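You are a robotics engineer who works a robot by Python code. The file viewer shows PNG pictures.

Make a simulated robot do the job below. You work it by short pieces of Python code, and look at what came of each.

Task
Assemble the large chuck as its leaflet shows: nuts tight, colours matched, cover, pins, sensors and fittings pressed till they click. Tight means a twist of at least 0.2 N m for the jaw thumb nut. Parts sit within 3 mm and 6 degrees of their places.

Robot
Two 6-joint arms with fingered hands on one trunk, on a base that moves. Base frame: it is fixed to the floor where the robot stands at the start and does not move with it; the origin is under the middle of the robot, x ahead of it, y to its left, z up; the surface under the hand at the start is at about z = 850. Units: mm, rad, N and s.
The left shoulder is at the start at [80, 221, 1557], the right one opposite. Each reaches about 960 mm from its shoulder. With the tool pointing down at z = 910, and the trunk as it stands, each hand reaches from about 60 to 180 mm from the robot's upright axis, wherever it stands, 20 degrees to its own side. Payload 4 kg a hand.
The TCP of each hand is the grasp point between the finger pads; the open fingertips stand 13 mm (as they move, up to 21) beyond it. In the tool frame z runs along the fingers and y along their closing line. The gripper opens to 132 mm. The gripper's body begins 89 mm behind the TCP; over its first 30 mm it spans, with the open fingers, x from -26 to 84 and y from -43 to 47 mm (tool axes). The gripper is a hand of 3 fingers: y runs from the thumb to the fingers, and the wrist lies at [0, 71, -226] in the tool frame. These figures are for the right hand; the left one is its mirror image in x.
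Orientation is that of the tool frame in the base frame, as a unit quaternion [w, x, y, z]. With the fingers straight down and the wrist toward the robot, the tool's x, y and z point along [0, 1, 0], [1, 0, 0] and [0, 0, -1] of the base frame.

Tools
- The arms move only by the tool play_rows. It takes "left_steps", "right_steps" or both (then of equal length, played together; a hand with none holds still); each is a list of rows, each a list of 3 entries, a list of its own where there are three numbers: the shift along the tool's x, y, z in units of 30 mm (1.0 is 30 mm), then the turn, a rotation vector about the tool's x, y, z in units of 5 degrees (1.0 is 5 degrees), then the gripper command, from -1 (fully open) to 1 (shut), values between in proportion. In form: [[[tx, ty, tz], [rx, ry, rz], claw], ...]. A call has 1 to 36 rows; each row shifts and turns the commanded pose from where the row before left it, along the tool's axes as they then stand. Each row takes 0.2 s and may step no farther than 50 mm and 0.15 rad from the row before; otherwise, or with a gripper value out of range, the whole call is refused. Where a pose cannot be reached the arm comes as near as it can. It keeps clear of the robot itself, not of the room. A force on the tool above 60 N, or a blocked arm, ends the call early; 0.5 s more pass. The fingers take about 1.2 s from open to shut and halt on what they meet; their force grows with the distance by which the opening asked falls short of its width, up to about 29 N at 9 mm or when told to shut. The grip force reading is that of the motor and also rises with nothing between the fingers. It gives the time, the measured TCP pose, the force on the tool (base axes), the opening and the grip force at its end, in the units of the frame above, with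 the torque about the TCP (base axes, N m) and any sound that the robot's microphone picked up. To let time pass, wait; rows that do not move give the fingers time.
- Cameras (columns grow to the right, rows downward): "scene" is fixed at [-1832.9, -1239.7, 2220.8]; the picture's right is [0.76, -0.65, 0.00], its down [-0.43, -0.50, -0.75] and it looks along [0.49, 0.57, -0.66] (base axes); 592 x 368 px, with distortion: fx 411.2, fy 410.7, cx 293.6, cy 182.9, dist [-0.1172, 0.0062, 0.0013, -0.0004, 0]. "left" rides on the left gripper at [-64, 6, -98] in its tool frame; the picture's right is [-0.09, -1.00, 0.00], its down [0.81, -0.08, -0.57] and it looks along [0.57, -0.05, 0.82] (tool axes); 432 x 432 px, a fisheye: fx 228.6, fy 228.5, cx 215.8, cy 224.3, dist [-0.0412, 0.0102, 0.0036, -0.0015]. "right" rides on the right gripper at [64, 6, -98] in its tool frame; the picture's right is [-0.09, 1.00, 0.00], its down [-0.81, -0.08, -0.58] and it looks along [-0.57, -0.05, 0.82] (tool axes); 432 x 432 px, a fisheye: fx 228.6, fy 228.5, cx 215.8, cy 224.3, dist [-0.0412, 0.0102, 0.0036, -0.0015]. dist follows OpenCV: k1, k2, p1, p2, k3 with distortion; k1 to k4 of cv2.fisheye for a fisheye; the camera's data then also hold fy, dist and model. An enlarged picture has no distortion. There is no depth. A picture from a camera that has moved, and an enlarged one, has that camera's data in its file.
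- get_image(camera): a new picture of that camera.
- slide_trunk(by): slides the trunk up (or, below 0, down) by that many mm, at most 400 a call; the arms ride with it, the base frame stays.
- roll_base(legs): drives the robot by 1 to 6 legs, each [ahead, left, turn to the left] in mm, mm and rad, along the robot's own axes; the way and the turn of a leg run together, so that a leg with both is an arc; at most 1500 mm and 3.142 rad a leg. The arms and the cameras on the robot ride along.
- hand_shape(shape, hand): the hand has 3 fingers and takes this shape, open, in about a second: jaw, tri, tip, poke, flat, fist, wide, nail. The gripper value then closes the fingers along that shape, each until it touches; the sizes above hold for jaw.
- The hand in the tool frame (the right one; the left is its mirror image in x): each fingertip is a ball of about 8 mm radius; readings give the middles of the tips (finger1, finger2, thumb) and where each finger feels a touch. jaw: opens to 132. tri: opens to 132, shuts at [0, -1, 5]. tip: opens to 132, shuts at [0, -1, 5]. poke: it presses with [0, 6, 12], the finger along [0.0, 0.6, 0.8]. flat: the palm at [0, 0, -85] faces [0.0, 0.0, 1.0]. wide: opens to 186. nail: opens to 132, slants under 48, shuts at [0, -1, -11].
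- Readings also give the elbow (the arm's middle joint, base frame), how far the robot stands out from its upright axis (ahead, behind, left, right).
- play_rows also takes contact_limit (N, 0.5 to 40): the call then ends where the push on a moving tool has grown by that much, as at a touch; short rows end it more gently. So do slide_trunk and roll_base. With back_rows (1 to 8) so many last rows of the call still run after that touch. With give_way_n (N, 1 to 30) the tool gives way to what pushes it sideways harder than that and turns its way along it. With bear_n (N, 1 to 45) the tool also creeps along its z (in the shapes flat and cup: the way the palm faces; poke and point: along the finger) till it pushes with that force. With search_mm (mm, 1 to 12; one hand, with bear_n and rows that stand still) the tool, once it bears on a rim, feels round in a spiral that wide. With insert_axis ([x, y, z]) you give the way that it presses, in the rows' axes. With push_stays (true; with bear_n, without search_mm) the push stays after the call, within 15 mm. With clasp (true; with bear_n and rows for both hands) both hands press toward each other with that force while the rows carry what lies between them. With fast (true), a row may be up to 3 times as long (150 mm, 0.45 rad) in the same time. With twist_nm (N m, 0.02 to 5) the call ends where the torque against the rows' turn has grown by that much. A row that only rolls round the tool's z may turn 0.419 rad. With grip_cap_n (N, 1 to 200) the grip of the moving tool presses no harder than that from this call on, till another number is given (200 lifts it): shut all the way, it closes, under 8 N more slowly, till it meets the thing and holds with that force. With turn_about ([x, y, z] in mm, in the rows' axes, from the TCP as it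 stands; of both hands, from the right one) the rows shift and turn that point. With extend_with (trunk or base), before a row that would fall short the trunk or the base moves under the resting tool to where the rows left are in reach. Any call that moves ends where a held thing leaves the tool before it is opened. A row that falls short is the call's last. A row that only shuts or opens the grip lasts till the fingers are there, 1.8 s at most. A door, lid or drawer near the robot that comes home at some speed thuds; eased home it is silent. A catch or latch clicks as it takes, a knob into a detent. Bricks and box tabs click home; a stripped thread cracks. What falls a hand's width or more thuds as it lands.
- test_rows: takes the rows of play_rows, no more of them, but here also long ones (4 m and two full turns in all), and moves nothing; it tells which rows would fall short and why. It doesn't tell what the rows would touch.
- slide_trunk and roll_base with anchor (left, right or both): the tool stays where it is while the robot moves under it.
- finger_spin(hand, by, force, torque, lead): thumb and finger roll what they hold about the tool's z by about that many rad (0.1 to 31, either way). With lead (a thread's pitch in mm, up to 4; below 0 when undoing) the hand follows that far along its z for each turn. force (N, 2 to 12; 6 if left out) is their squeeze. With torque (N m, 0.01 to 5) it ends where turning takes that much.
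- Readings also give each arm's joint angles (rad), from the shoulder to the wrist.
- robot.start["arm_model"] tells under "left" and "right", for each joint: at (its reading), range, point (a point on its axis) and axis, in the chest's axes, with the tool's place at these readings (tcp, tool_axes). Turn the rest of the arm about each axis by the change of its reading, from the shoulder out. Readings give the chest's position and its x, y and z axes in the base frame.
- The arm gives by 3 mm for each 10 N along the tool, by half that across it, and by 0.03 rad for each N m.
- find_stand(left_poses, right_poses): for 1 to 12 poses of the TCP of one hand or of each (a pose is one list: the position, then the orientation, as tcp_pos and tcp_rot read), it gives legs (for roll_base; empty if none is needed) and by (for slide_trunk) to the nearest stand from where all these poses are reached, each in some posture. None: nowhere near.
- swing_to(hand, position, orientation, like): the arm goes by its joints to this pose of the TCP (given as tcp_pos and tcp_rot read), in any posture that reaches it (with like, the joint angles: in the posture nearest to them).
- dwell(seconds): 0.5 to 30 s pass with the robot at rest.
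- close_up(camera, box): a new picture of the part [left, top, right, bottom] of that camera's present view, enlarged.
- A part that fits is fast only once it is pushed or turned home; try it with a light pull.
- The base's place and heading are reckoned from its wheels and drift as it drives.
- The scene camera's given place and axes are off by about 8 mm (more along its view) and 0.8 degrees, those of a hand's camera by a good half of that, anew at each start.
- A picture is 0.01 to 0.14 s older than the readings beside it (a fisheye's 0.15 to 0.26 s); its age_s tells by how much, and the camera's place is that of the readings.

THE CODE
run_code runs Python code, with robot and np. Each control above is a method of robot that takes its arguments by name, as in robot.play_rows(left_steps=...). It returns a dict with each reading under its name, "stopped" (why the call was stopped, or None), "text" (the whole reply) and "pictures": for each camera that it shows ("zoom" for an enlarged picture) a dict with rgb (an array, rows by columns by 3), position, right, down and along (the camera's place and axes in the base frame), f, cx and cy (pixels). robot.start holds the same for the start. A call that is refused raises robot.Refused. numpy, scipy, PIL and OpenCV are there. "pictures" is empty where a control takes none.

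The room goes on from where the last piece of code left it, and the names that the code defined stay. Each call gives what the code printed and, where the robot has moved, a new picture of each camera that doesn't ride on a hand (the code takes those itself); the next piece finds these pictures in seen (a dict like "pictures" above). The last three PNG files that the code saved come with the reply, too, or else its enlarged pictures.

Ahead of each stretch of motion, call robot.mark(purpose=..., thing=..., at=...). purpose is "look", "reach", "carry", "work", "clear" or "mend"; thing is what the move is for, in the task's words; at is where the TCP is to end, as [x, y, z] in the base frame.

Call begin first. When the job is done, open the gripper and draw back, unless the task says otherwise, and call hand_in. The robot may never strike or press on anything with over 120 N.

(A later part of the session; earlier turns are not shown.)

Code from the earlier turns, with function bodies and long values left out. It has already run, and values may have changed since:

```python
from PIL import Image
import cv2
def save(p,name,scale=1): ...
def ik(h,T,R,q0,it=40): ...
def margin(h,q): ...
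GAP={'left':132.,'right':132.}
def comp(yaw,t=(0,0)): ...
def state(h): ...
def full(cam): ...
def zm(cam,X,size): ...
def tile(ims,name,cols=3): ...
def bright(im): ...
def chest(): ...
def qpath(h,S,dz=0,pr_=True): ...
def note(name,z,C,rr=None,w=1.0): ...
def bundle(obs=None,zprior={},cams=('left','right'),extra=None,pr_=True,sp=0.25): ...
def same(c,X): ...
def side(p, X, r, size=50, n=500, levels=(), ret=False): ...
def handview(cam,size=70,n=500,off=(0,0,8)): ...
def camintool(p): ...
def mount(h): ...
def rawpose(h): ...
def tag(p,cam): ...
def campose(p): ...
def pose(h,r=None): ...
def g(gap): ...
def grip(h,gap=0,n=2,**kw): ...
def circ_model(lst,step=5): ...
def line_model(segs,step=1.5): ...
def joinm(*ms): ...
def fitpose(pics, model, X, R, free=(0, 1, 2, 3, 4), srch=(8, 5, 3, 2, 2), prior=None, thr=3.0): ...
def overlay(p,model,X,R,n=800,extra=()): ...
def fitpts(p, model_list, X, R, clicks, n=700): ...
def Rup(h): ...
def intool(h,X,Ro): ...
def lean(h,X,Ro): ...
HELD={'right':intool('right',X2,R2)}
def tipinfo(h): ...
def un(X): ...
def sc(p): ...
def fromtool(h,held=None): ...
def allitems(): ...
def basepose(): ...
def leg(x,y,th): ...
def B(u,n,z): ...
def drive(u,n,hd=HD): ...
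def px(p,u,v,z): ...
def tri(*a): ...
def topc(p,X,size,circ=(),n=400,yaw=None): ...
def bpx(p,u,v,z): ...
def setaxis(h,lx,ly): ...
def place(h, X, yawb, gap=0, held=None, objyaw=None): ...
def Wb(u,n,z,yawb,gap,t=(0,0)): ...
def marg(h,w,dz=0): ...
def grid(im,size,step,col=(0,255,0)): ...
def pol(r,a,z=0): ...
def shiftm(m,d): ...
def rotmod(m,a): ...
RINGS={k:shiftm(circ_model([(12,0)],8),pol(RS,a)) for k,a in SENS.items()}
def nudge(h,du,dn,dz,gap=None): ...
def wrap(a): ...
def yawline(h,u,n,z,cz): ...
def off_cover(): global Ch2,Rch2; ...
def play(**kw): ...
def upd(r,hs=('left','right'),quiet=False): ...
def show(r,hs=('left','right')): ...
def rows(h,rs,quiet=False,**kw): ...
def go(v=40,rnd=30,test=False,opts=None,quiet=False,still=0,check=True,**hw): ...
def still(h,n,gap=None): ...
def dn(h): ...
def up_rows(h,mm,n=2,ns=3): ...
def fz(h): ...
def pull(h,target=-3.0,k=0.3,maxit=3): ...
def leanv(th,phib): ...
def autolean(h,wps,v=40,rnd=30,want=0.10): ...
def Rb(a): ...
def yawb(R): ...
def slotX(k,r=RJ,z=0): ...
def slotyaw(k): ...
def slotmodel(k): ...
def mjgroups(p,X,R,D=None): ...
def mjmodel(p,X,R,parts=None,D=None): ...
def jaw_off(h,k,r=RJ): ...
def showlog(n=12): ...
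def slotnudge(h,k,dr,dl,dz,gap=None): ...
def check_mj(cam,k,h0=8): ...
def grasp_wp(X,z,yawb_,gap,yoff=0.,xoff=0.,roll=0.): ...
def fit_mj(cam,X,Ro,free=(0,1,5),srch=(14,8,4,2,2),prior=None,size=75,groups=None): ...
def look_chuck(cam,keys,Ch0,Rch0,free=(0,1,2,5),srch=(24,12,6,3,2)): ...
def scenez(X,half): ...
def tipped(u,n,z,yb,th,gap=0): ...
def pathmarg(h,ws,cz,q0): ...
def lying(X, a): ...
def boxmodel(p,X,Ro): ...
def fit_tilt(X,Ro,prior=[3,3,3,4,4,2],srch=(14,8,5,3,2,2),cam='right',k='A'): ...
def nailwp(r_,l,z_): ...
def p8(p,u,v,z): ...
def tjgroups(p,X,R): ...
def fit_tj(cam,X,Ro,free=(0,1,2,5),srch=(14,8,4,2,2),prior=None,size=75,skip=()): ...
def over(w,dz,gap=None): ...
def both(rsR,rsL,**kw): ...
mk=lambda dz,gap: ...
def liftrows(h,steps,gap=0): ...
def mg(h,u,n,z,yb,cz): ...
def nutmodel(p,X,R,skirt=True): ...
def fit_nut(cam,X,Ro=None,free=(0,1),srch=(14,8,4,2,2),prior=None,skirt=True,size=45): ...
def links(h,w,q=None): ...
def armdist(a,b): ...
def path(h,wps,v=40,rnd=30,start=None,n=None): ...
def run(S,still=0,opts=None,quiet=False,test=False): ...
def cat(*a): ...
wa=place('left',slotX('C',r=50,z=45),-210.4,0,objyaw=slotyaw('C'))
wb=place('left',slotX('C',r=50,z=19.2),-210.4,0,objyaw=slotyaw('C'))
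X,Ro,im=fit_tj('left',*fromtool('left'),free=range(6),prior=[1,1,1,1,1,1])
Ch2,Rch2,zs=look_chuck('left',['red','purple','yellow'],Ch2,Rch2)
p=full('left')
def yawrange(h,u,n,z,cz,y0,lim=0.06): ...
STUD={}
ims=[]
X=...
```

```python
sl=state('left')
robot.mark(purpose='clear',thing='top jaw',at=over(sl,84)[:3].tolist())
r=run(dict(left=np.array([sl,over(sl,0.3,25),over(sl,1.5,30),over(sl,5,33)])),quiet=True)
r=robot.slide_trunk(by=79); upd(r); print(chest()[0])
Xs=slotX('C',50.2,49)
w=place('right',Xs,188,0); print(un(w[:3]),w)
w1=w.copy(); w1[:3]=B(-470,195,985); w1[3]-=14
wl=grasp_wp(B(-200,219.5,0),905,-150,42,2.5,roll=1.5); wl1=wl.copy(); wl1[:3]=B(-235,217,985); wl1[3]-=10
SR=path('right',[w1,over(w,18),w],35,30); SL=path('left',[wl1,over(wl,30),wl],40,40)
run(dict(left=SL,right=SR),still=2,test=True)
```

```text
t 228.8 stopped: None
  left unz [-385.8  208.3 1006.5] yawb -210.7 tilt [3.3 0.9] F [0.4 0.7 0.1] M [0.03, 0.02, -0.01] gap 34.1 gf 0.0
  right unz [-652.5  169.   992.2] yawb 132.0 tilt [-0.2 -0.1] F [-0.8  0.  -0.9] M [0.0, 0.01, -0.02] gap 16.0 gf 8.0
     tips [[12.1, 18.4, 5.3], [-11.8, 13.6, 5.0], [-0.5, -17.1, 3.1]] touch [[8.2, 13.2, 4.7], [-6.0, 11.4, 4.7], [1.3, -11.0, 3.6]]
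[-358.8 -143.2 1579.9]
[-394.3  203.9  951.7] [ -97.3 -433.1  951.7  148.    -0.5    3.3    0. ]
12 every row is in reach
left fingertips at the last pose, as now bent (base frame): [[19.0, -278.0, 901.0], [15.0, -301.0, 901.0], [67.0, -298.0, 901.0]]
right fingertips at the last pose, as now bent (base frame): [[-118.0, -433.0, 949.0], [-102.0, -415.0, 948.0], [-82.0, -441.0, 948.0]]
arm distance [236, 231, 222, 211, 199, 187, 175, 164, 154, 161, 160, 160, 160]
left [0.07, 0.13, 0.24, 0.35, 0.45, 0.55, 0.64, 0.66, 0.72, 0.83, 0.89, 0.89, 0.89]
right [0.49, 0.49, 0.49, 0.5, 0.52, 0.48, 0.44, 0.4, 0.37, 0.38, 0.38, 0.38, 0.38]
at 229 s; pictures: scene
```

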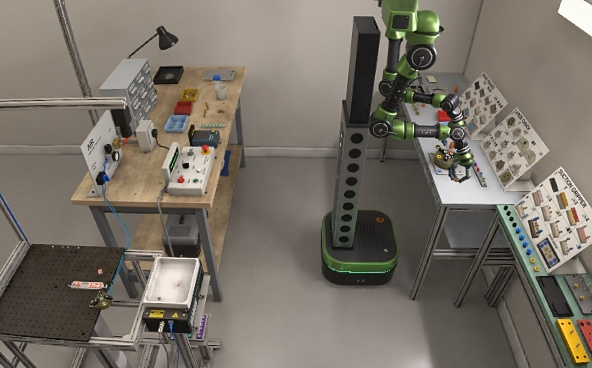

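```python
Xh,Rh,im2=fit_nut('right',*fromtool('right'),free=range(5),prior=[3,3,3,2,2,2]); HELD['right']=lean('right',Xh,Rh); tipinfo('right')
Image.fromarray(im2).save('a.png')
```

```text
nut right [-651.6  166.9  989.3] tilt [ 0.1 -1.5] (118, 164)
in tool [0.91, 2.1, 2.93] axis lean deg (x,y) [1. 1.]
centres z [986.9 987.2 989.2]
  touch 0 [-298.6 -595.6  987.5] dist 6.5 down -5 deg
  touch 1 [-284.3 -596.9  987.5] dist 6.2 down -3 deg
  touch 2 [-290.9 -619.5  988.7] dist 6.4 down 5 deg
at 229 s; pictures: a.png
```

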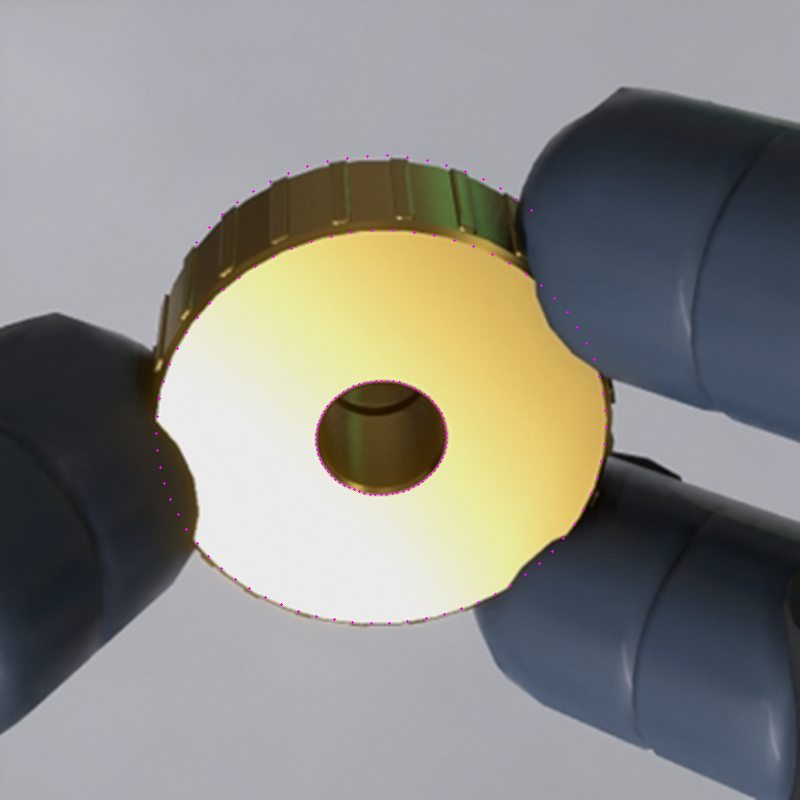

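```python
setaxis('right',1.2,1.8)
w=place('right',Xs,188,0); w1=w.copy(); w1[:3]=B(-470,195,985); w1[3]-=14
SR=path('right',[w1,over(w,18),w],33,30)
robot.mark(purpose='carry',thing='thumb nut',at=w[:3].tolist())
r=run(dict(left=SL,right=SR),still=2)
Xh,Rh,im2=fit_nut('right',*fromtool('right'),free=range(5),prior=[3,3,1,2,2,2]); HELD['right']=lean('right',Xh,Rh)
tile([cv2.resize(bright(full(h)['rgb']),(800,800)) for h in ('right','left')],'b.png',2)
XnA,_,im=fit_nut('left',B(-200,219.5,863),srch=(40,25,14,8,4,2))
tile([im2,im],'a.png',2)
```

```text
t 232.5 stopped: None
  left unz [-200.3  221.1  905.8] yawb -150.2 tilt [0.4 1.8] F [-0.3  0.1 -0.3] M [-0.01, -0.02, 0.01] gap 41.3 gf 0.1
  right unz [-393.4  203.8  954.3] yawb 187.8 tilt [0.1 2.1] F [ 0.3  0.1 -0.1] M [-0.01, -0.03, 0.02] gap 15.7 gf 8.0
     tips [[12.4, 18.0, 6.8], [-11.8, 13.6, 5.0], [-0.5, -17.1, 3.1]] touch [[8.7, 13.1, 4.7], [-7.0, 11.0, 5.3], [0.8, -10.5, 3.9]]
     miss left [-1.6 -0.7  0.8] [-0.2  0.1  0.4]
     miss right [0.9 0.9 2.4] [-0.2  0.1 -0. ]
nut right [-394.7  201.5  951.1] tilt [-2.   0.5] (85, 164)
in tool [0.91, 2.34, 3.25] axis lean deg (x,y) [3.1 1.6]
nut left [-203.1  223.1  863. ] tilt [0. 0.] (80, 164)
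at 232 s; pictures: scene, b.png, a.png
```

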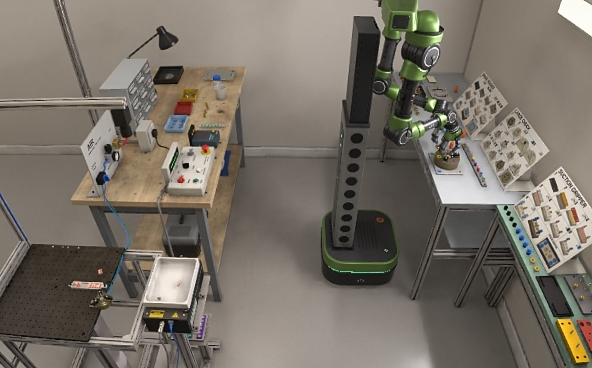

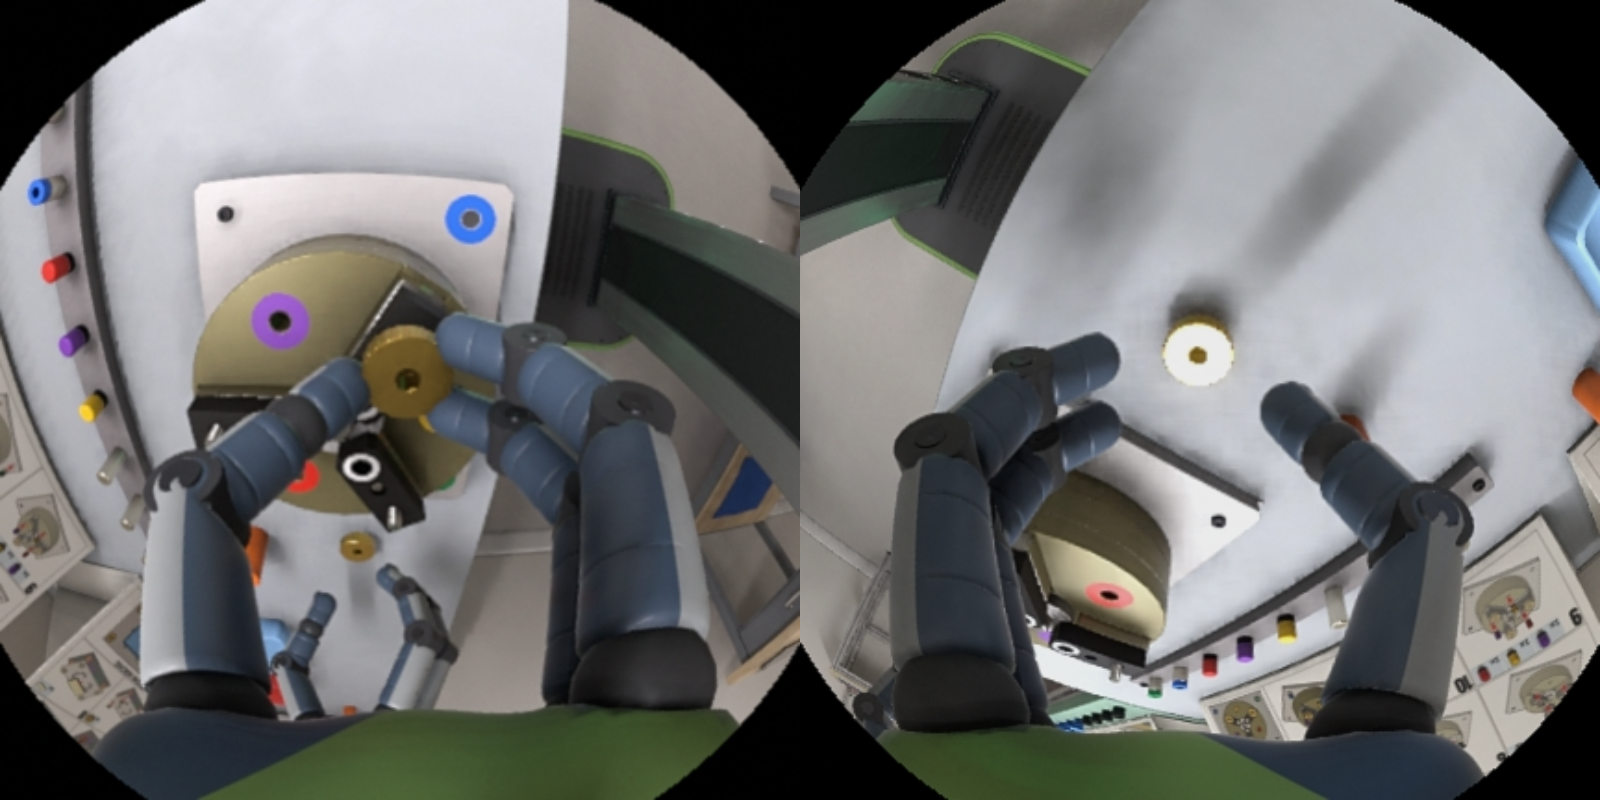

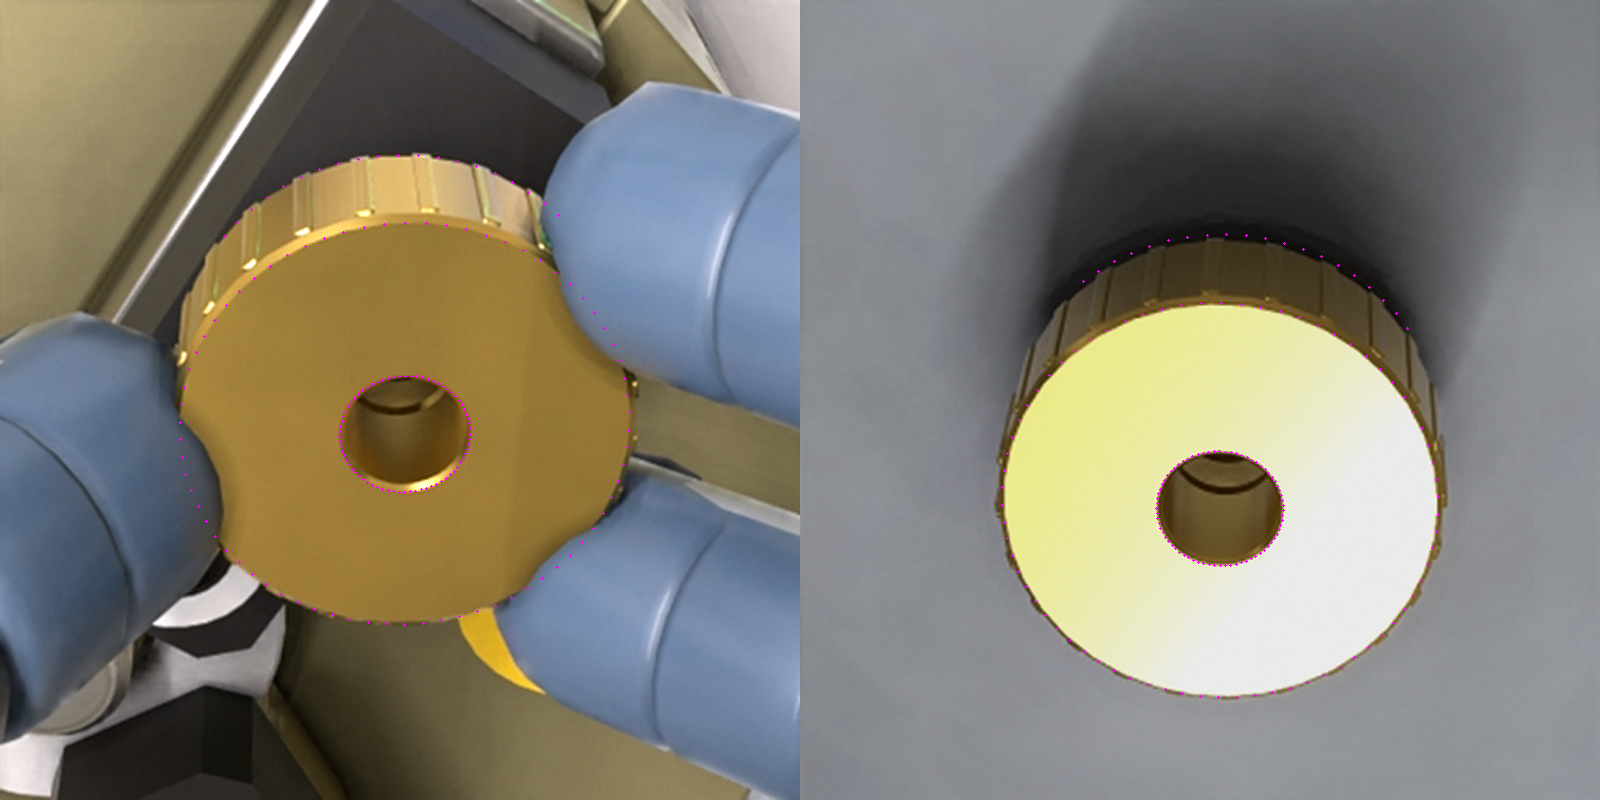

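```python
setaxis('right',2.0,1.7)
keys=['purple','blue','red']
Ch2,Rch2,zs=look_chuck('right',keys,Ch2,Rch2)
def studX(k,z=30.2): return Ch2+Rch2@np.r_[STUD[k][:2],z]
def nut_off(h,k):
    X,Ro=fromtool(h); d=X-Ro[:,2]*13-studX(k); print('nut bottom off stud top (u,n,z)',un(d),'top above face %.1f'%(X[2]-Ch2[2]),'tilt',np.degrees(un(Ro[:,2])[:2])); return d
d=nut_off('right','C')
tile([overlay(z_,joinm(*[RINGS[k] for k in keys]),Ch2,Rch2,400) for z_ in zs],'a.png',3)
zl=scenez(slotX('C',50,35),10); save(zl,'b.png',2)
```

```text
chuck [-353.2  226.4  903.3] rot -0.61 [0. 0.] (60, 405)
nut bottom off stud top (u,n,z) [1.9 0.8 4.7] top above face 47.9 tilt [-0.9  0.3]
at 232 s; pictures: a.png, b.png
```

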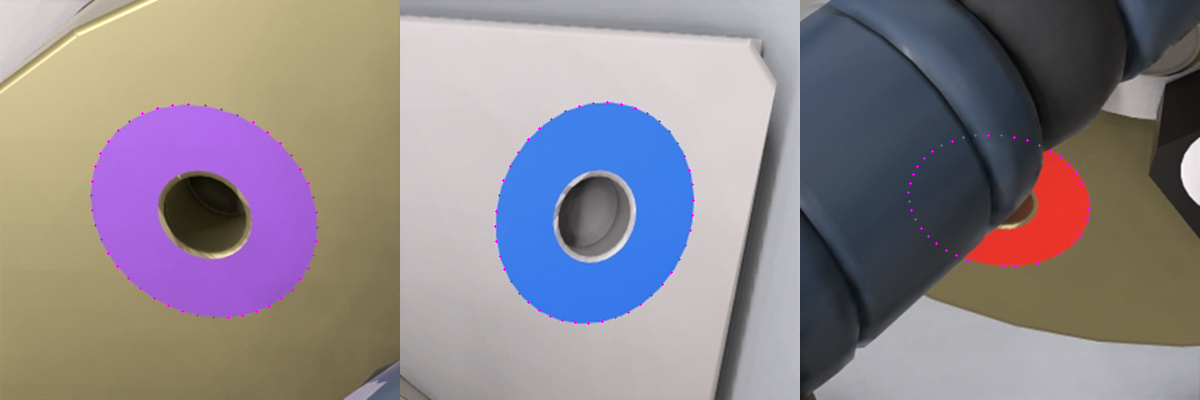

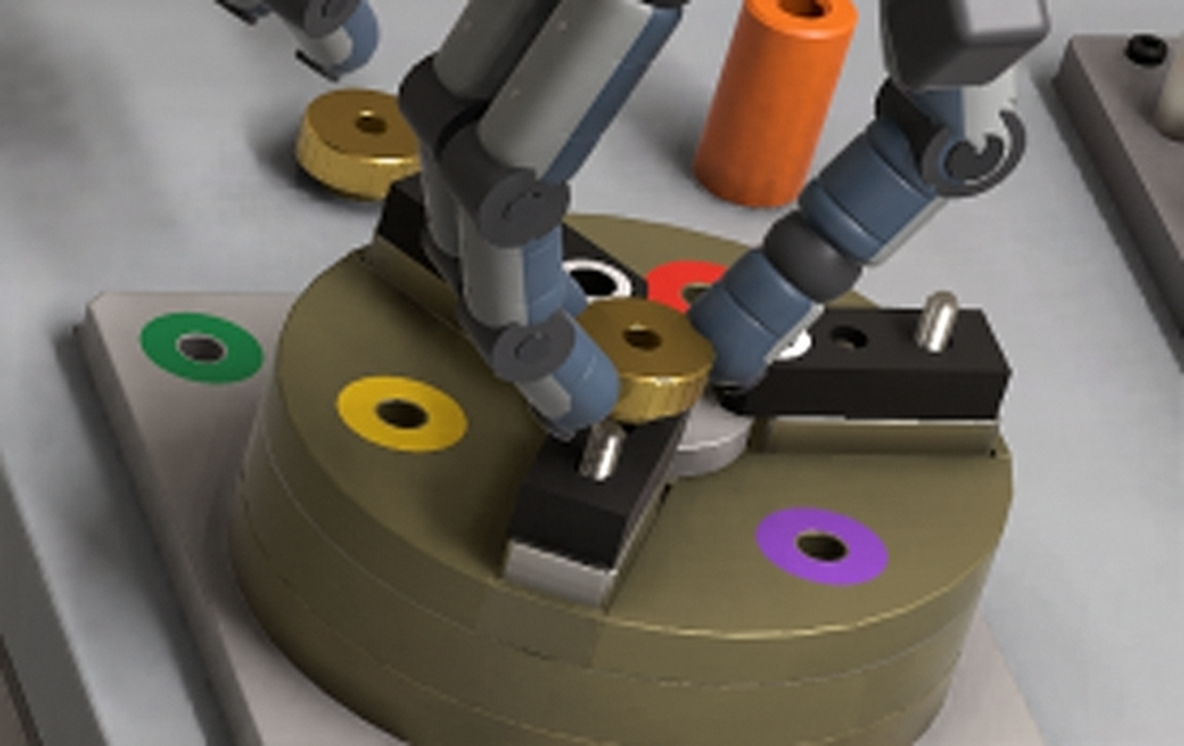

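```python
wa=place('right',studX('C',30.2+13+1.8),188,0)
wn=grasp_wp(XnA,867.3,-150,35,2.5,roll=1.5)
robot.mark(purpose='reach',thing='thumb nut',at=wn[:3].tolist())
SL=path('left',[over(wn,18,38),wn],15,5); SR=path('right',[wa],n=3)
r=run(dict(left=SL,right=SR),still=2)
XnA,Rn,im=fit_nut('left',XnA,free=(0,1,2),prior=[3,3,1,1,1,1]); a,b=lean('left',XnA,Rn); tipinfo('left')
Ch2,Rch2,zs=look_chuck('right',keys,Ch2,Rch2); d=nut_off('right','C')
Image.fromarray(im).save('a.png')
```

```text
t 233.8 stopped: None
  left unz [-200.9  223.8  866.8] yawb -149.8 tilt [0.1 1.5] F [-0.5  0.   0.1] M [0.0, 0.01, 0.02] gap 34.9 gf 0.0
  right unz [-393.9  202.9  951.2] yawb 188.3 tilt [-1.   2.6] F [-0.3  0.3 -0.3] M [-0.04, 0.03, -0.02] gap 15.7 gf 7.3
     tips [[12.4, 18.0, 6.8], [-11.8, 13.6, 5.0], [-0.5, -17.1, 3.1]] touch [[7.5, 13.1, 4.3], [-6.7, 10.5, 5.5], [1.1, -11.1, 3.9]]
     miss left [ 0.8 -1.5 -0.5] [ 0.2 -0.1  0. ]
     miss right [ 1.2 -0.1 -0.2] [ 0.3 -0.2  0.1]
nut left [-203.7  222.5  862.2] tilt [0. 0.] (138, 164)
in tool [1.73, 2.31, 4.59] axis lean deg (x,y) [0.1 1.5]
centres z [862.2 863.  862.5]
chuck [-351.8  227.   903.2] rot -0.51 [0. 0.] (61, 405)
nut bottom off stud top (u,n,z) [-0.2 -0.8  1.7] top above face 44.9 tilt [ 0.2 -0. ]
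at 234 s; pictures: scene, a.png
```

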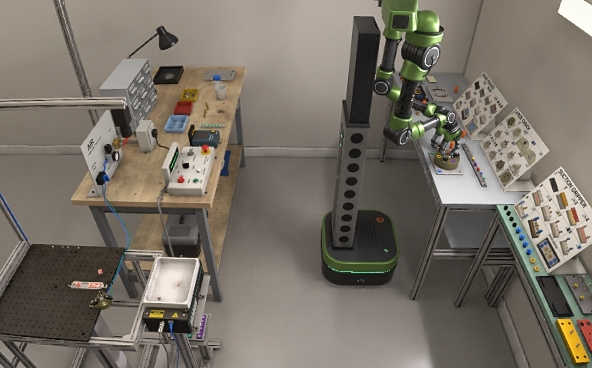

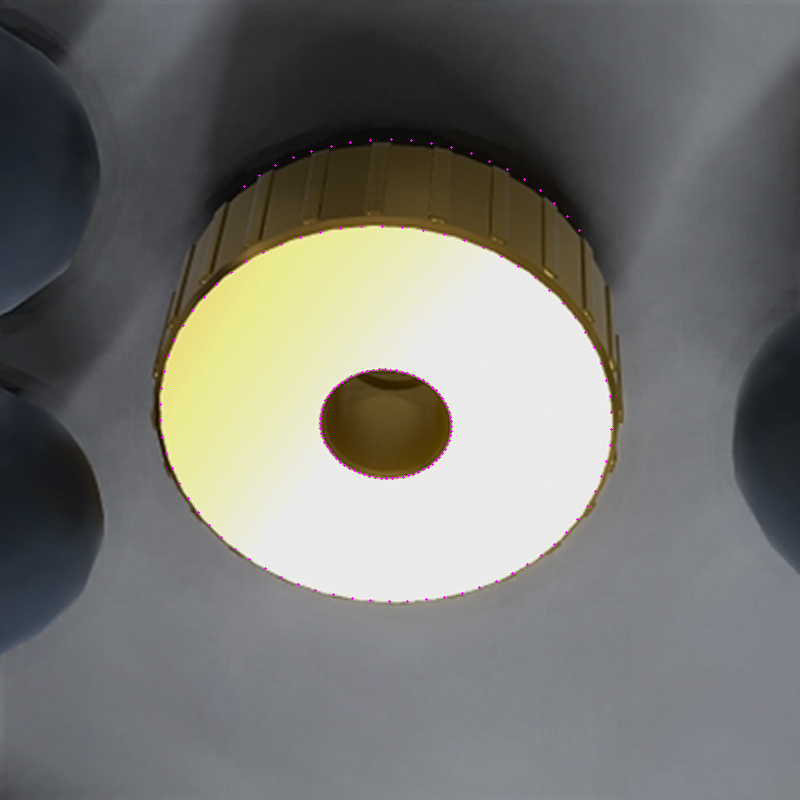

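```python
r=rows('left',[[[1.7/30,0,2.0/30],[0,0,0],g(30)],mk(0,30),mk(0,30)],bear_n=2.5,quiet=True)
X,Rn,im=fit_nut('left',XnA,free=(0,1,2),prior=[3,3,1,1,1,1]); a,b=lean('left',X,Rn)
r=rows('left',[mk(0,0)]*4,bear_n=2.5,grip_cap_n=8); tipinfo('left')
X,Rn,im=fit_nut('left',X,free=range(5),prior=[3,3,1,1,1,2]); HELD['left']=lean('left',X,Rn)
Image.fromarray(im).save('a.png')
```

```text
nut left [-202.3  220.5  862.7] tilt [0. 0.] (136, 165)
in tool [-0.55, 2.33, 2.15] axis lean deg (x,y) [0.2 1.3]
t 236.2 stopped: None
  left unz [-201.5  223.2  864.9] yawb -149.7 tilt [0.1 1.4] F [0.2 0.7 2.4] M [-0.02, -0.06, 0.02] gap 18.5 gf 8.3
     tips [[-11.7, 16.8, 5.0], [11.9, 14.9, 4.4], [-0.2, -18.3, 4.5]] touch [[-7.8, 11.1, 5.2], [7.8, 12.3, 5.7], [-0.7, -13.4, 6.3]]
centres z [860.3 860.9 860. ]
  touch 0 [  31.7 -288.2  860. ] dist 6.9 down 3 deg
  touch 1 [  27.9 -303.4  859.5] dist 5.0 down 16 deg
  touch 2 [  54.6 -299.3  858.3] dist 5.2 down 19 deg
nut left [-202.1  221.2  862.9] tilt [ 0.3 -1.2] (126, 164)
in tool [-0.51, 2.0, 2.07] axis lean deg (x,y) [-0.7  2.3]
at 236 s; pictures: scene, a.png
```

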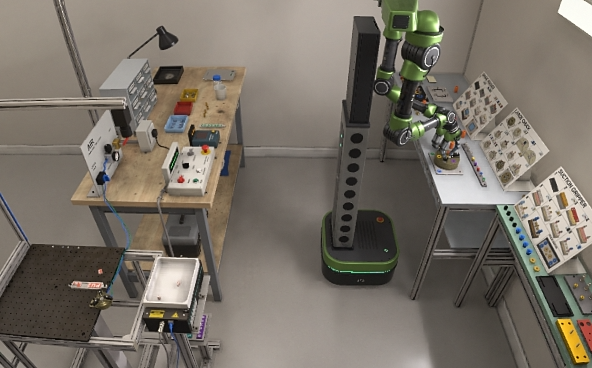

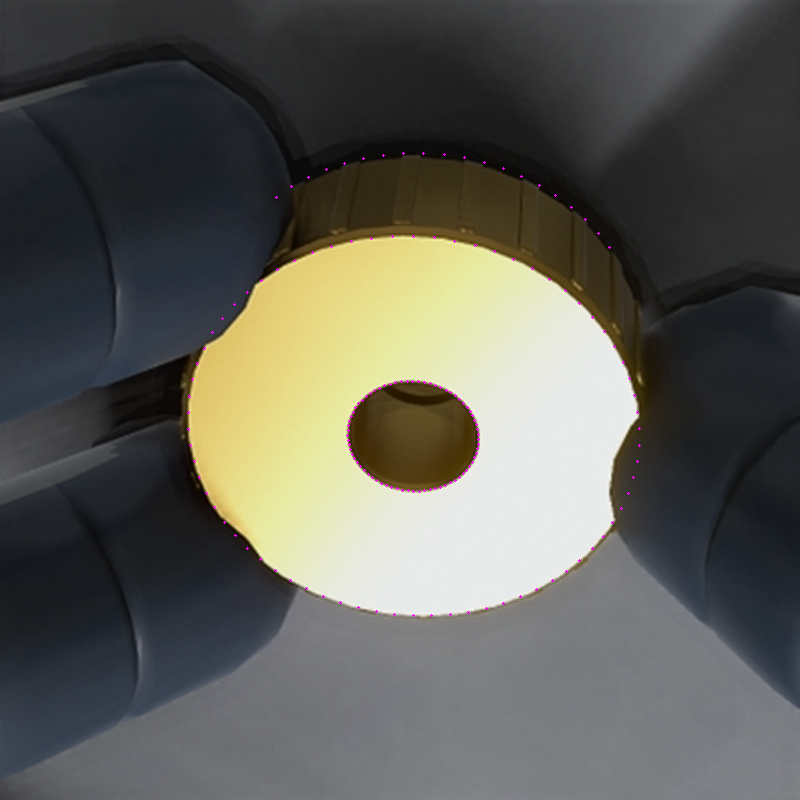

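```python
sl=state('left'); sl[6]=0; wl=Wb(-70,215,962,-112,0)
SL=cat(np.array([sl,over(sl,4),over(sl,12)]),path('left',[over(sl,55),wl],35,30,start=over(sl,12)))
robot.mark(purpose='carry',thing='thumb nut',at=wl[:3].tolist())
r=run(dict(left=SL))
Xh,Rh,im2=fit_nut('right',*fromtool('right'),free=(0,1,2),prior=[1,1,.5,2,2,2]); HELD['right']=lean('right',Xh,Rh)
Ch2,Rch2,zs=look_chuck('right',keys,Ch2,Rch2); d=nut_off('right','C')
wa=place('right',studX('C',30.2+13+0.7),188,0); wb=place('right',studX('C',20.2+13),188,0)
robot.mark(purpose='carry',thing='thumb nut',at=wb[:3].tolist())
r=go(right=[wa,wb],v=1.6,rnd=0.5,still=2,opts=dict(contact_limit=2)); tipinfo('right')
Xh,Rh,im2=fit_nut('right',*fromtool('right'),free=range(5),prior=[1,1,1,2,2,2]); HELD['right']=lean('right',Xh,Rh)
Ch2,Rch2,zs=look_chuck('right',keys,Ch2,Rch2); d=nut_off('right','C')
Image.fromarray(im2).save('a.png')
zl=scenez(slotX('C',50,30),10); save(zl,'b.png',2)
```

```text
t 238.6 stopped: None
  left unz [-70.2 217.9 960.2] yawb -112.0 tilt [ 0.2 -0. ] F [0.  0.  0.5] M [0.02, -0.03, 0.01] gap 18.5 gf 8.2
     tips [[-11.7, 16.8, 5.0], [11.9, 14.9, 4.4], [-0.2, -18.3, 4.5]] touch [[-7.8, 12.2, 5.3], [7.1, 12.3, 4.9], [-1.8, -11.2, 4.3]]
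     miss left [-0.2  2.9 -1.8] [-0.   0.2 -0. ]
nut right [-395.   200.9  948.4] tilt [ 0.2 -0. ] (82, 164)
in tool [0.76, 2.14, 3.01] axis lean deg (x,y) [2.  1.7]
chuck [-351.8  227.   903.3] rot -0.50 [0. 0.] (68, 405)
nut bottom off stud top (u,n,z) [ 0.  -0.5  2. ] top above face 45.2 tilt [ 0.2 -0. ]
t 240.4 stopped: stopped in row 7 (right hand): the force on the tool changed by as much as was asked; the commanded pose now lies on the row's line, as far along as the tool got
  right unz [-394.4  203.3  944.7] yawb 187.8 tilt [-0.4  2.4] F [-0.6 -0.8 -0.4] M [-0.03, -0.03, 0.03] gap 16.1 gf 7.5
     tips [[12.4, 17.8, 4.4], [-11.8, 13.6, 5.0], [-0.5, -17.1, 3.1]] touch [[7.7, 12.7, 5.4], [-7.5, 11.0, 5.6], [1.3, -10.9, 3.6]]
     miss right [-0.5 -0.2  5.3] [-0.2  0.4 -0.1]
centres z [941.2 939.8 941.1]
  touch 0 [-112.9 -432.6  939.9] dist 7.0 down 11 deg
  touch 1 [-103.4 -420.6  939.3] dist 5.1 down 6 deg
  touch 2 [ -89.4 -439.7  940.8] dist 6.5 down 2 deg
nut right [-395.6  201.2  942. ] tilt [-1.5  1.2] (89, 164)
in tool [0.87, 2.11, 2.82] axis lean deg (x,y) [3.3 0.9]
chuck [-352.5  226.8  902.5] rot -0.54 [0. 0.] (66, 405)
nut bottom off stud top (u,n,z) [ 0.5 -0.2 -3.7] top above face 39.5 tilt [-1.5  1.2]
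at 240 s; pictures: scene, a.png, b.png
```

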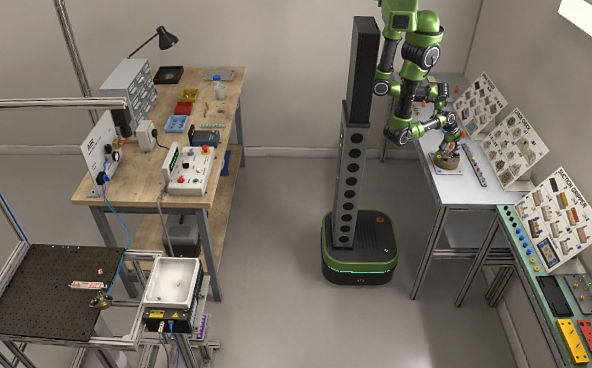

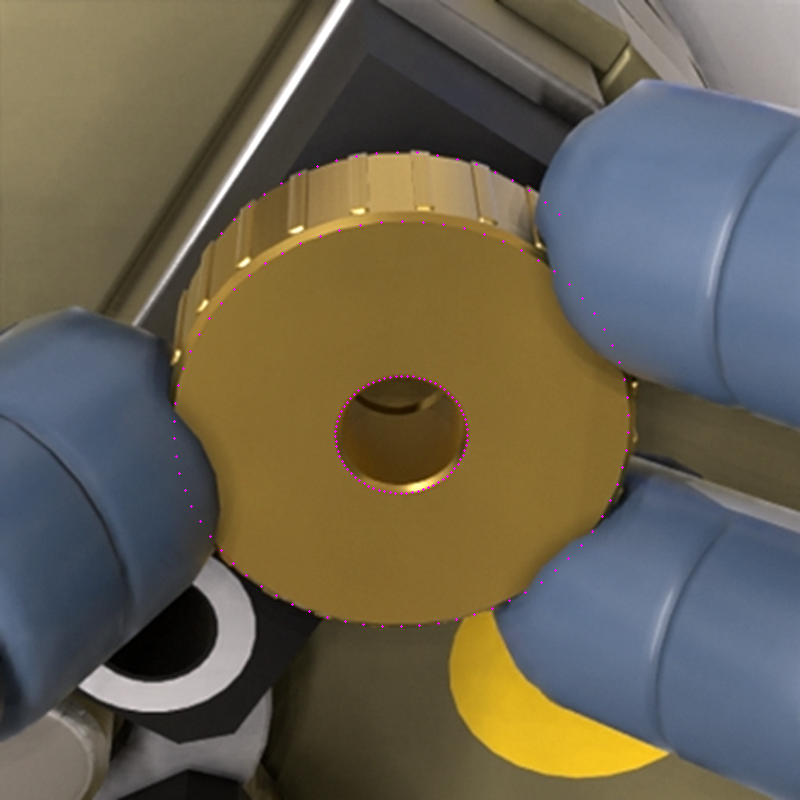

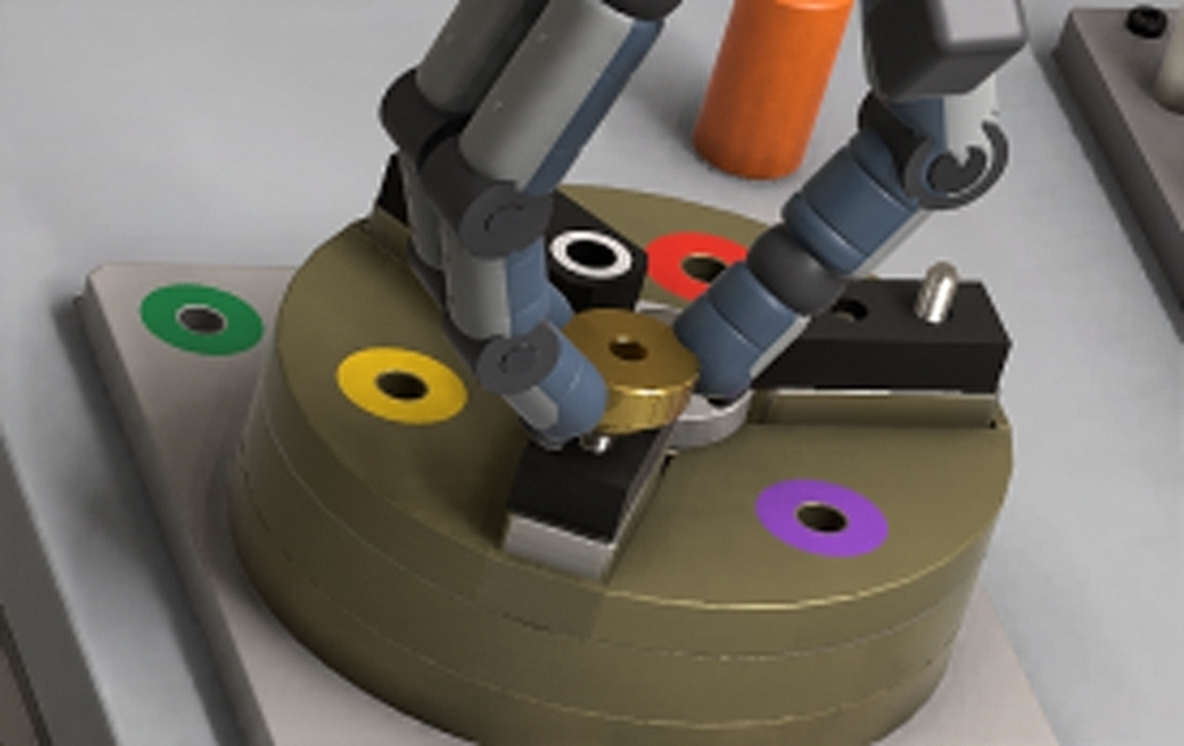

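```python
robot.mark(purpose='work',thing='thumb nut',at=state('right')[:3].tolist())
r=rows('right',[mk(0,0)]*4,bear_n=2.5); tipinfo('right'); print(r.get('heard'))
def nutcheck(h,k,keys,free=range(5)):
    global Ch2,Rch2
    Xh,Rh,im2=fit_nut(h,*fromtool(h),free=free,prior=[2,2,2,2,2,2]); HELD[h]=lean(h,Xh,Rh)
    Ch2,Rch2,zs=look_chuck(h,keys,Ch2,Rch2); d=nut_off(h,k); return im2
im2=nutcheck('right','C',keys); Image.fromarray(im2).save('a.png')
zl=scenez(slotX('C',50,30),10); save(zl,'b.png',2)
```

```text
t 241.8 stopped: None
  right unz [-394.   203.3  941.1] yawb 187.8 tilt [-0.5  2.3] F [ 0.8  0.5 -0.3] M [-0.05, -0.04, 0.03] gap 15.7 gf 8.0
     tips [[12.4, 17.8, 4.4], [-11.8, 13.6, 5.0], [-0.5, -17.1, 3.1]] touch [[7.2, 12.6, 4.7], [-6.4, 10.9, 5.0], [1.1, -11.2, 5.4]]
centres z [937.6 936.2 937.5]
  touch 0 [-112.1 -431.9  937. ] dist 7.4 down 5 deg
  touch 1 [-103.5 -421.3  936.3] dist 6.0 down -1 deg
  touch 2 [ -88.8 -439.4  935.4] dist 6.5 down 19 deg
None
nut right [-395.2  201.2  938.3] tilt [-0.2 -0.3] (88, 164)
in tool [0.83, 2.21, 2.91] axis lean deg (x,y) [1.8 2. ]
chuck [-352.6  227.   902.7] rot -0.53 [0. 0.] (53, 405)
nut bottom off stud top (u,n,z) [ 0.7 -0.1 -7.6] top above face 35.6 tilt [-0.2 -0.3]
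at 242 s; pictures: scene, a.png, b.png
```

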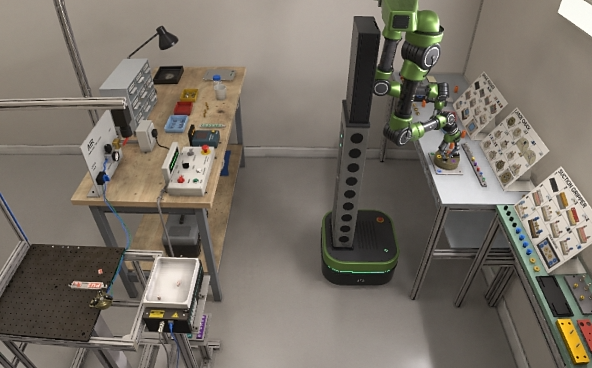

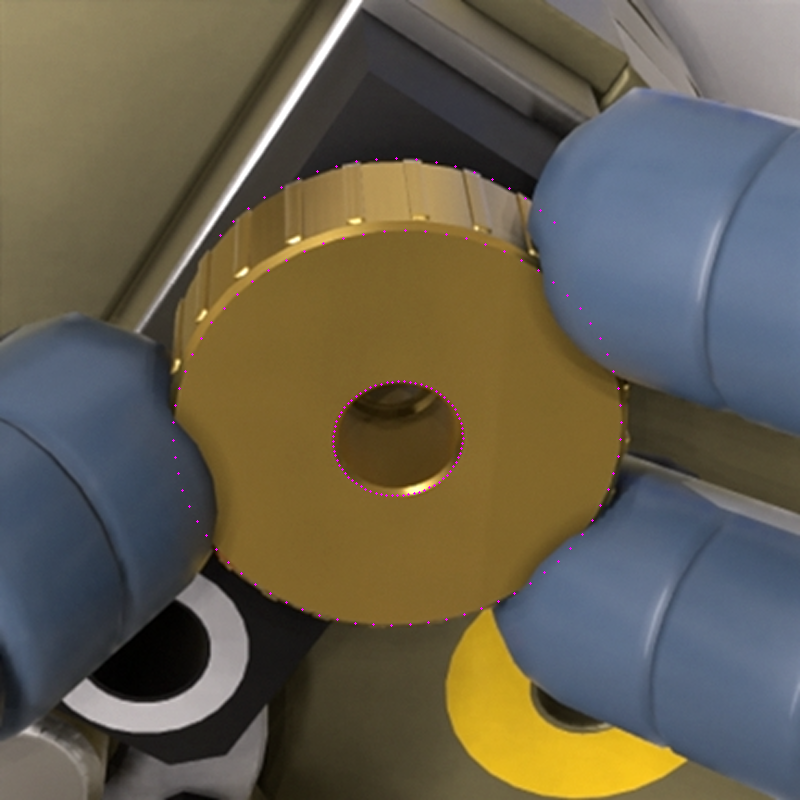

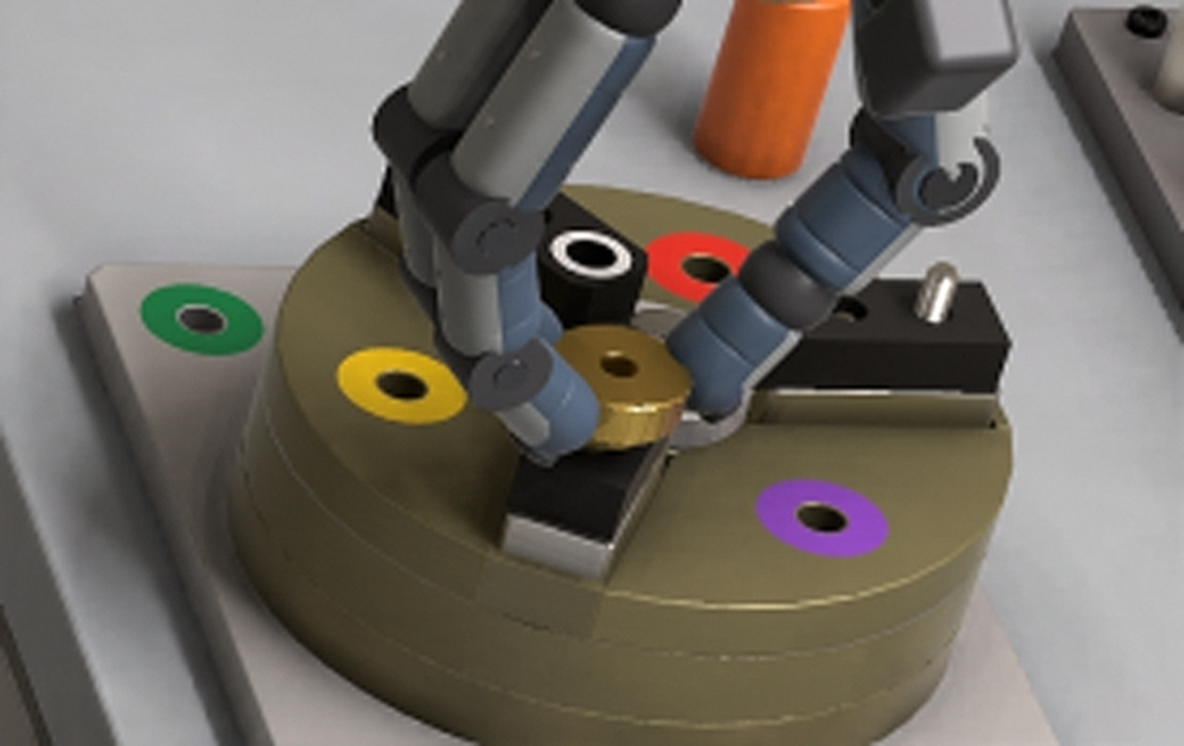

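```python
r=rows('right',[mk(0,0)]*4,bear_n=2.0); tipinfo('right'); print(r.get('heard'))
im2=nutcheck('right','C',keys); Image.fromarray(im2).save('a.png')
zl=scenez(slotX('C',50,30),10); save(zl,'b.png',2)
```

```text
t 242.9 stopped: None
  right unz [-394.5  202.2  941. ] yawb 187.9 tilt [-0.4  2.3] F [1.2 1.1 1.1] M [-0.04, 0.0, -0.01] gap 15.7 gf 8.0
     tips [[12.4, 17.8, 4.4], [-11.8, 13.6, 5.0], [-0.5, -17.1, 3.1]] touch [[8.6, 12.4, 5.3], [-7.0, 10.9, 5.2], [0.7, -10.6, 4.3]]
centres z [937.5 936.1 937.3]
  touch 0 [-114.  -432.9  936.3] dist 6.7 down 10 deg
  touch 1 [-104.4 -420.5  935.9] dist 5.5 down 2 deg
  touch 2 [ -90.3 -438.4  936.4] dist 6.7 down 8 deg
None
nut right [-395.7  200.   938.8] tilt [-0.5 -0.2] (88, 164)
in tool [0.8, 2.3, 2.23] axis lean deg (x,y) [2.1 2. ]
chuck [-352.9  225.9  903.1] rot -0.48 [0. 0.] (60, 405)
nut bottom off stud top (u,n,z) [ 0.7 -0.3 -7.5] top above face 35.7 tilt [-0.5 -0.2]
at 243 s; pictures: scene, a.png, b.png
```

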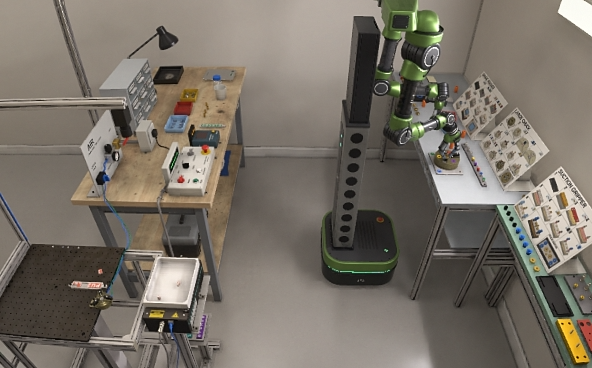

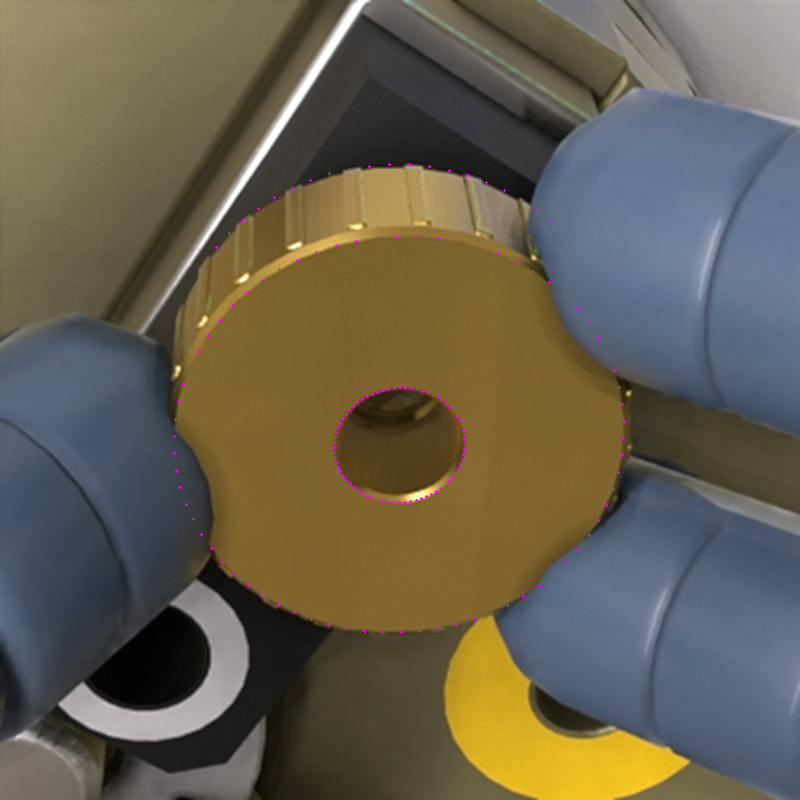

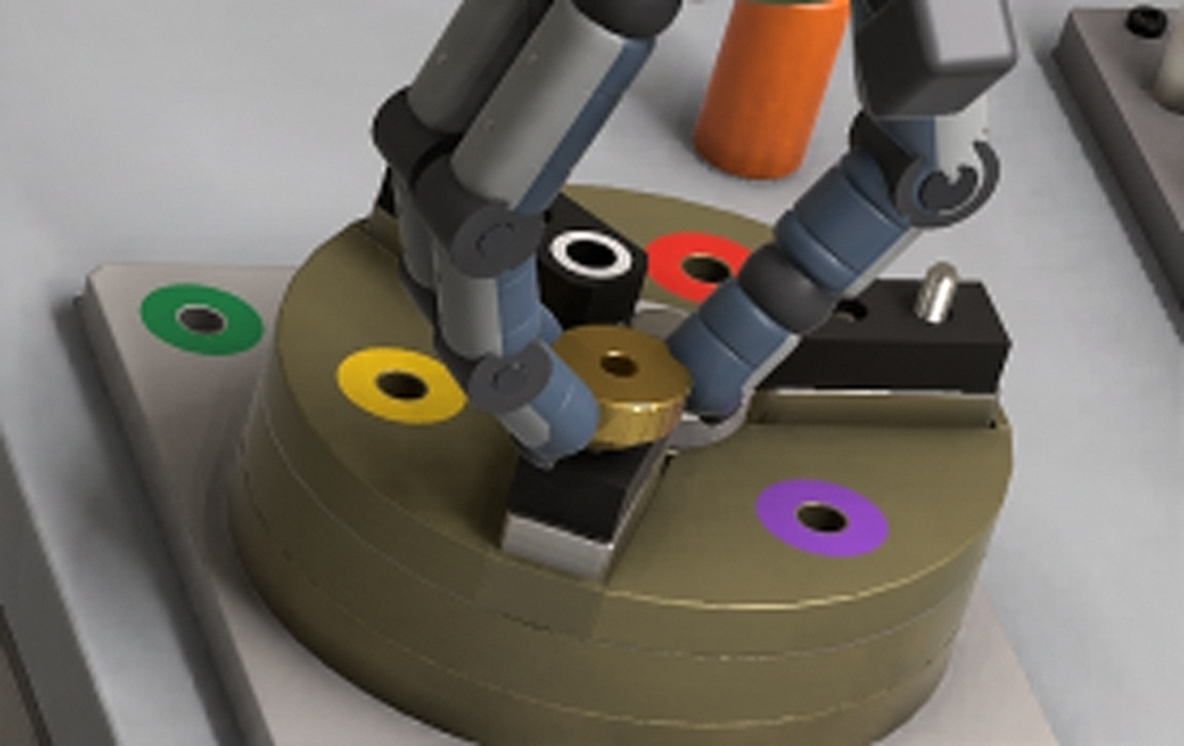

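```python
zz0=zm('right',fromtool('right')[0],45); s0=state('right')
r=robot.finger_spin(hand='right',by=2.0,force=6,torque=0.25,lead=1.0); GAP['right']=r['right_finger_gap']; print(r['text']); upd(r,('right',))
im2=nutcheck('right','C',keys); zz1=zm('right',fromtool('right')[0],45)
tile([cv2.resize(bright(z_['rgb']),(800,800),interpolation=cv2.INTER_CUBIC) for z_ in (zz0,zz1)],'a.png',2)
zl=scenez(slotX('C',50,30),10); save(zl,'b.png',2)
```

```text
time_s: 256.4
left_tcp_pos: [123.3, -193.6, 960.5]
left_tcp_rot: [-0.003, 0.857, -0.516, -0.002]
left_wrist_force: [0.0, -0.3, -0.6]
left_mean force: [-0.05, 0.09, -0.47]
left_ft_torque: [0.01, 0.03, -0.01]
left_finger_gap: 18.7
left_finger_force: 8.4
left_shape: tip
left_fingertips: [[-11.6, 15.3, 4.3], [11.9, 14.9, 4.4], [-0.2, -18.3, 4.5]]
left_touch: [[-7.7, 12.4, 5.1], [6.7, 11.5, 4.3], [-0.7, -11.9, 4.1]]
left_joint angles: [-0.056, -0.229, 0.0, 1.855, -0.67, -1.408, -1.861]
left_elbow: [-190.5, 7.8, 1208.2]
right_tcp_pos: [-99.5, -432.4, 940.7]
right_tcp_rot: [-0.017, 0.059, 0.998, -0.005]
right_wrist_force: [0.1, 0.0, -0.1]
right_mean force: [0.03, -0.22, -0.33]
right_ft_torque: [0.0, 0.06, 0.06]
right_finger_gap: 24.8
right_finger_force: 0.0
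right_shape: tip
right_fingertips: [[11.9, 20.6, 4.6], [-11.8, 18.2, 4.3], [0.9, -23.7, 4.8]]
right_joint angles: [-0.71, -0.059, 0.0, 1.632, -0.705, -1.679, -1.496]
right_elbow: [-426.5, -363.5, 1203.4]
trunk travel left (down, up): [-833.0, 7.0]
robot x, y, heading: [-362.6, -141.8, -0.704]
stands out: [438.0, 290.0, 333.0, 321.0]
chest position: [-358.6, -142.0, 1580.3]
chest axes: [[0.7629, -0.6465, -0.0013], [0.6465, 0.7629, -0.0004], [0.0012, -0.0006, 1.0]]
fingers rolled: 2.007
strokes: 2
t 256.4 stopped: None
  > fingers rolled: 2.007
  > strokes: 2
  right unz [-394.7  201.6  942. ] yawb 123.2 tilt [-0.5  2.1] F [-0.1  0.2 -0.3] M [0.0, 0.06, 0.06] gap 24.8 gf 0.0
nut right [-394.   199.   942.5] tilt [ 6.  -6.3] (16, 164)
in tool [1.77, 2.02, -0.43] axis lean deg (x,y) [3.9 7.7]
chuck [-351.9  227.2  903.6] rot -0.38 [0. 0.] (84, 405)
nut bottom off stud top (u,n,z) [-0.1 -1.3 -4.1] top above face 38.9 tilt [ 6.  -6.3]
at 256 s; pictures: scene, a.png, b.png
```

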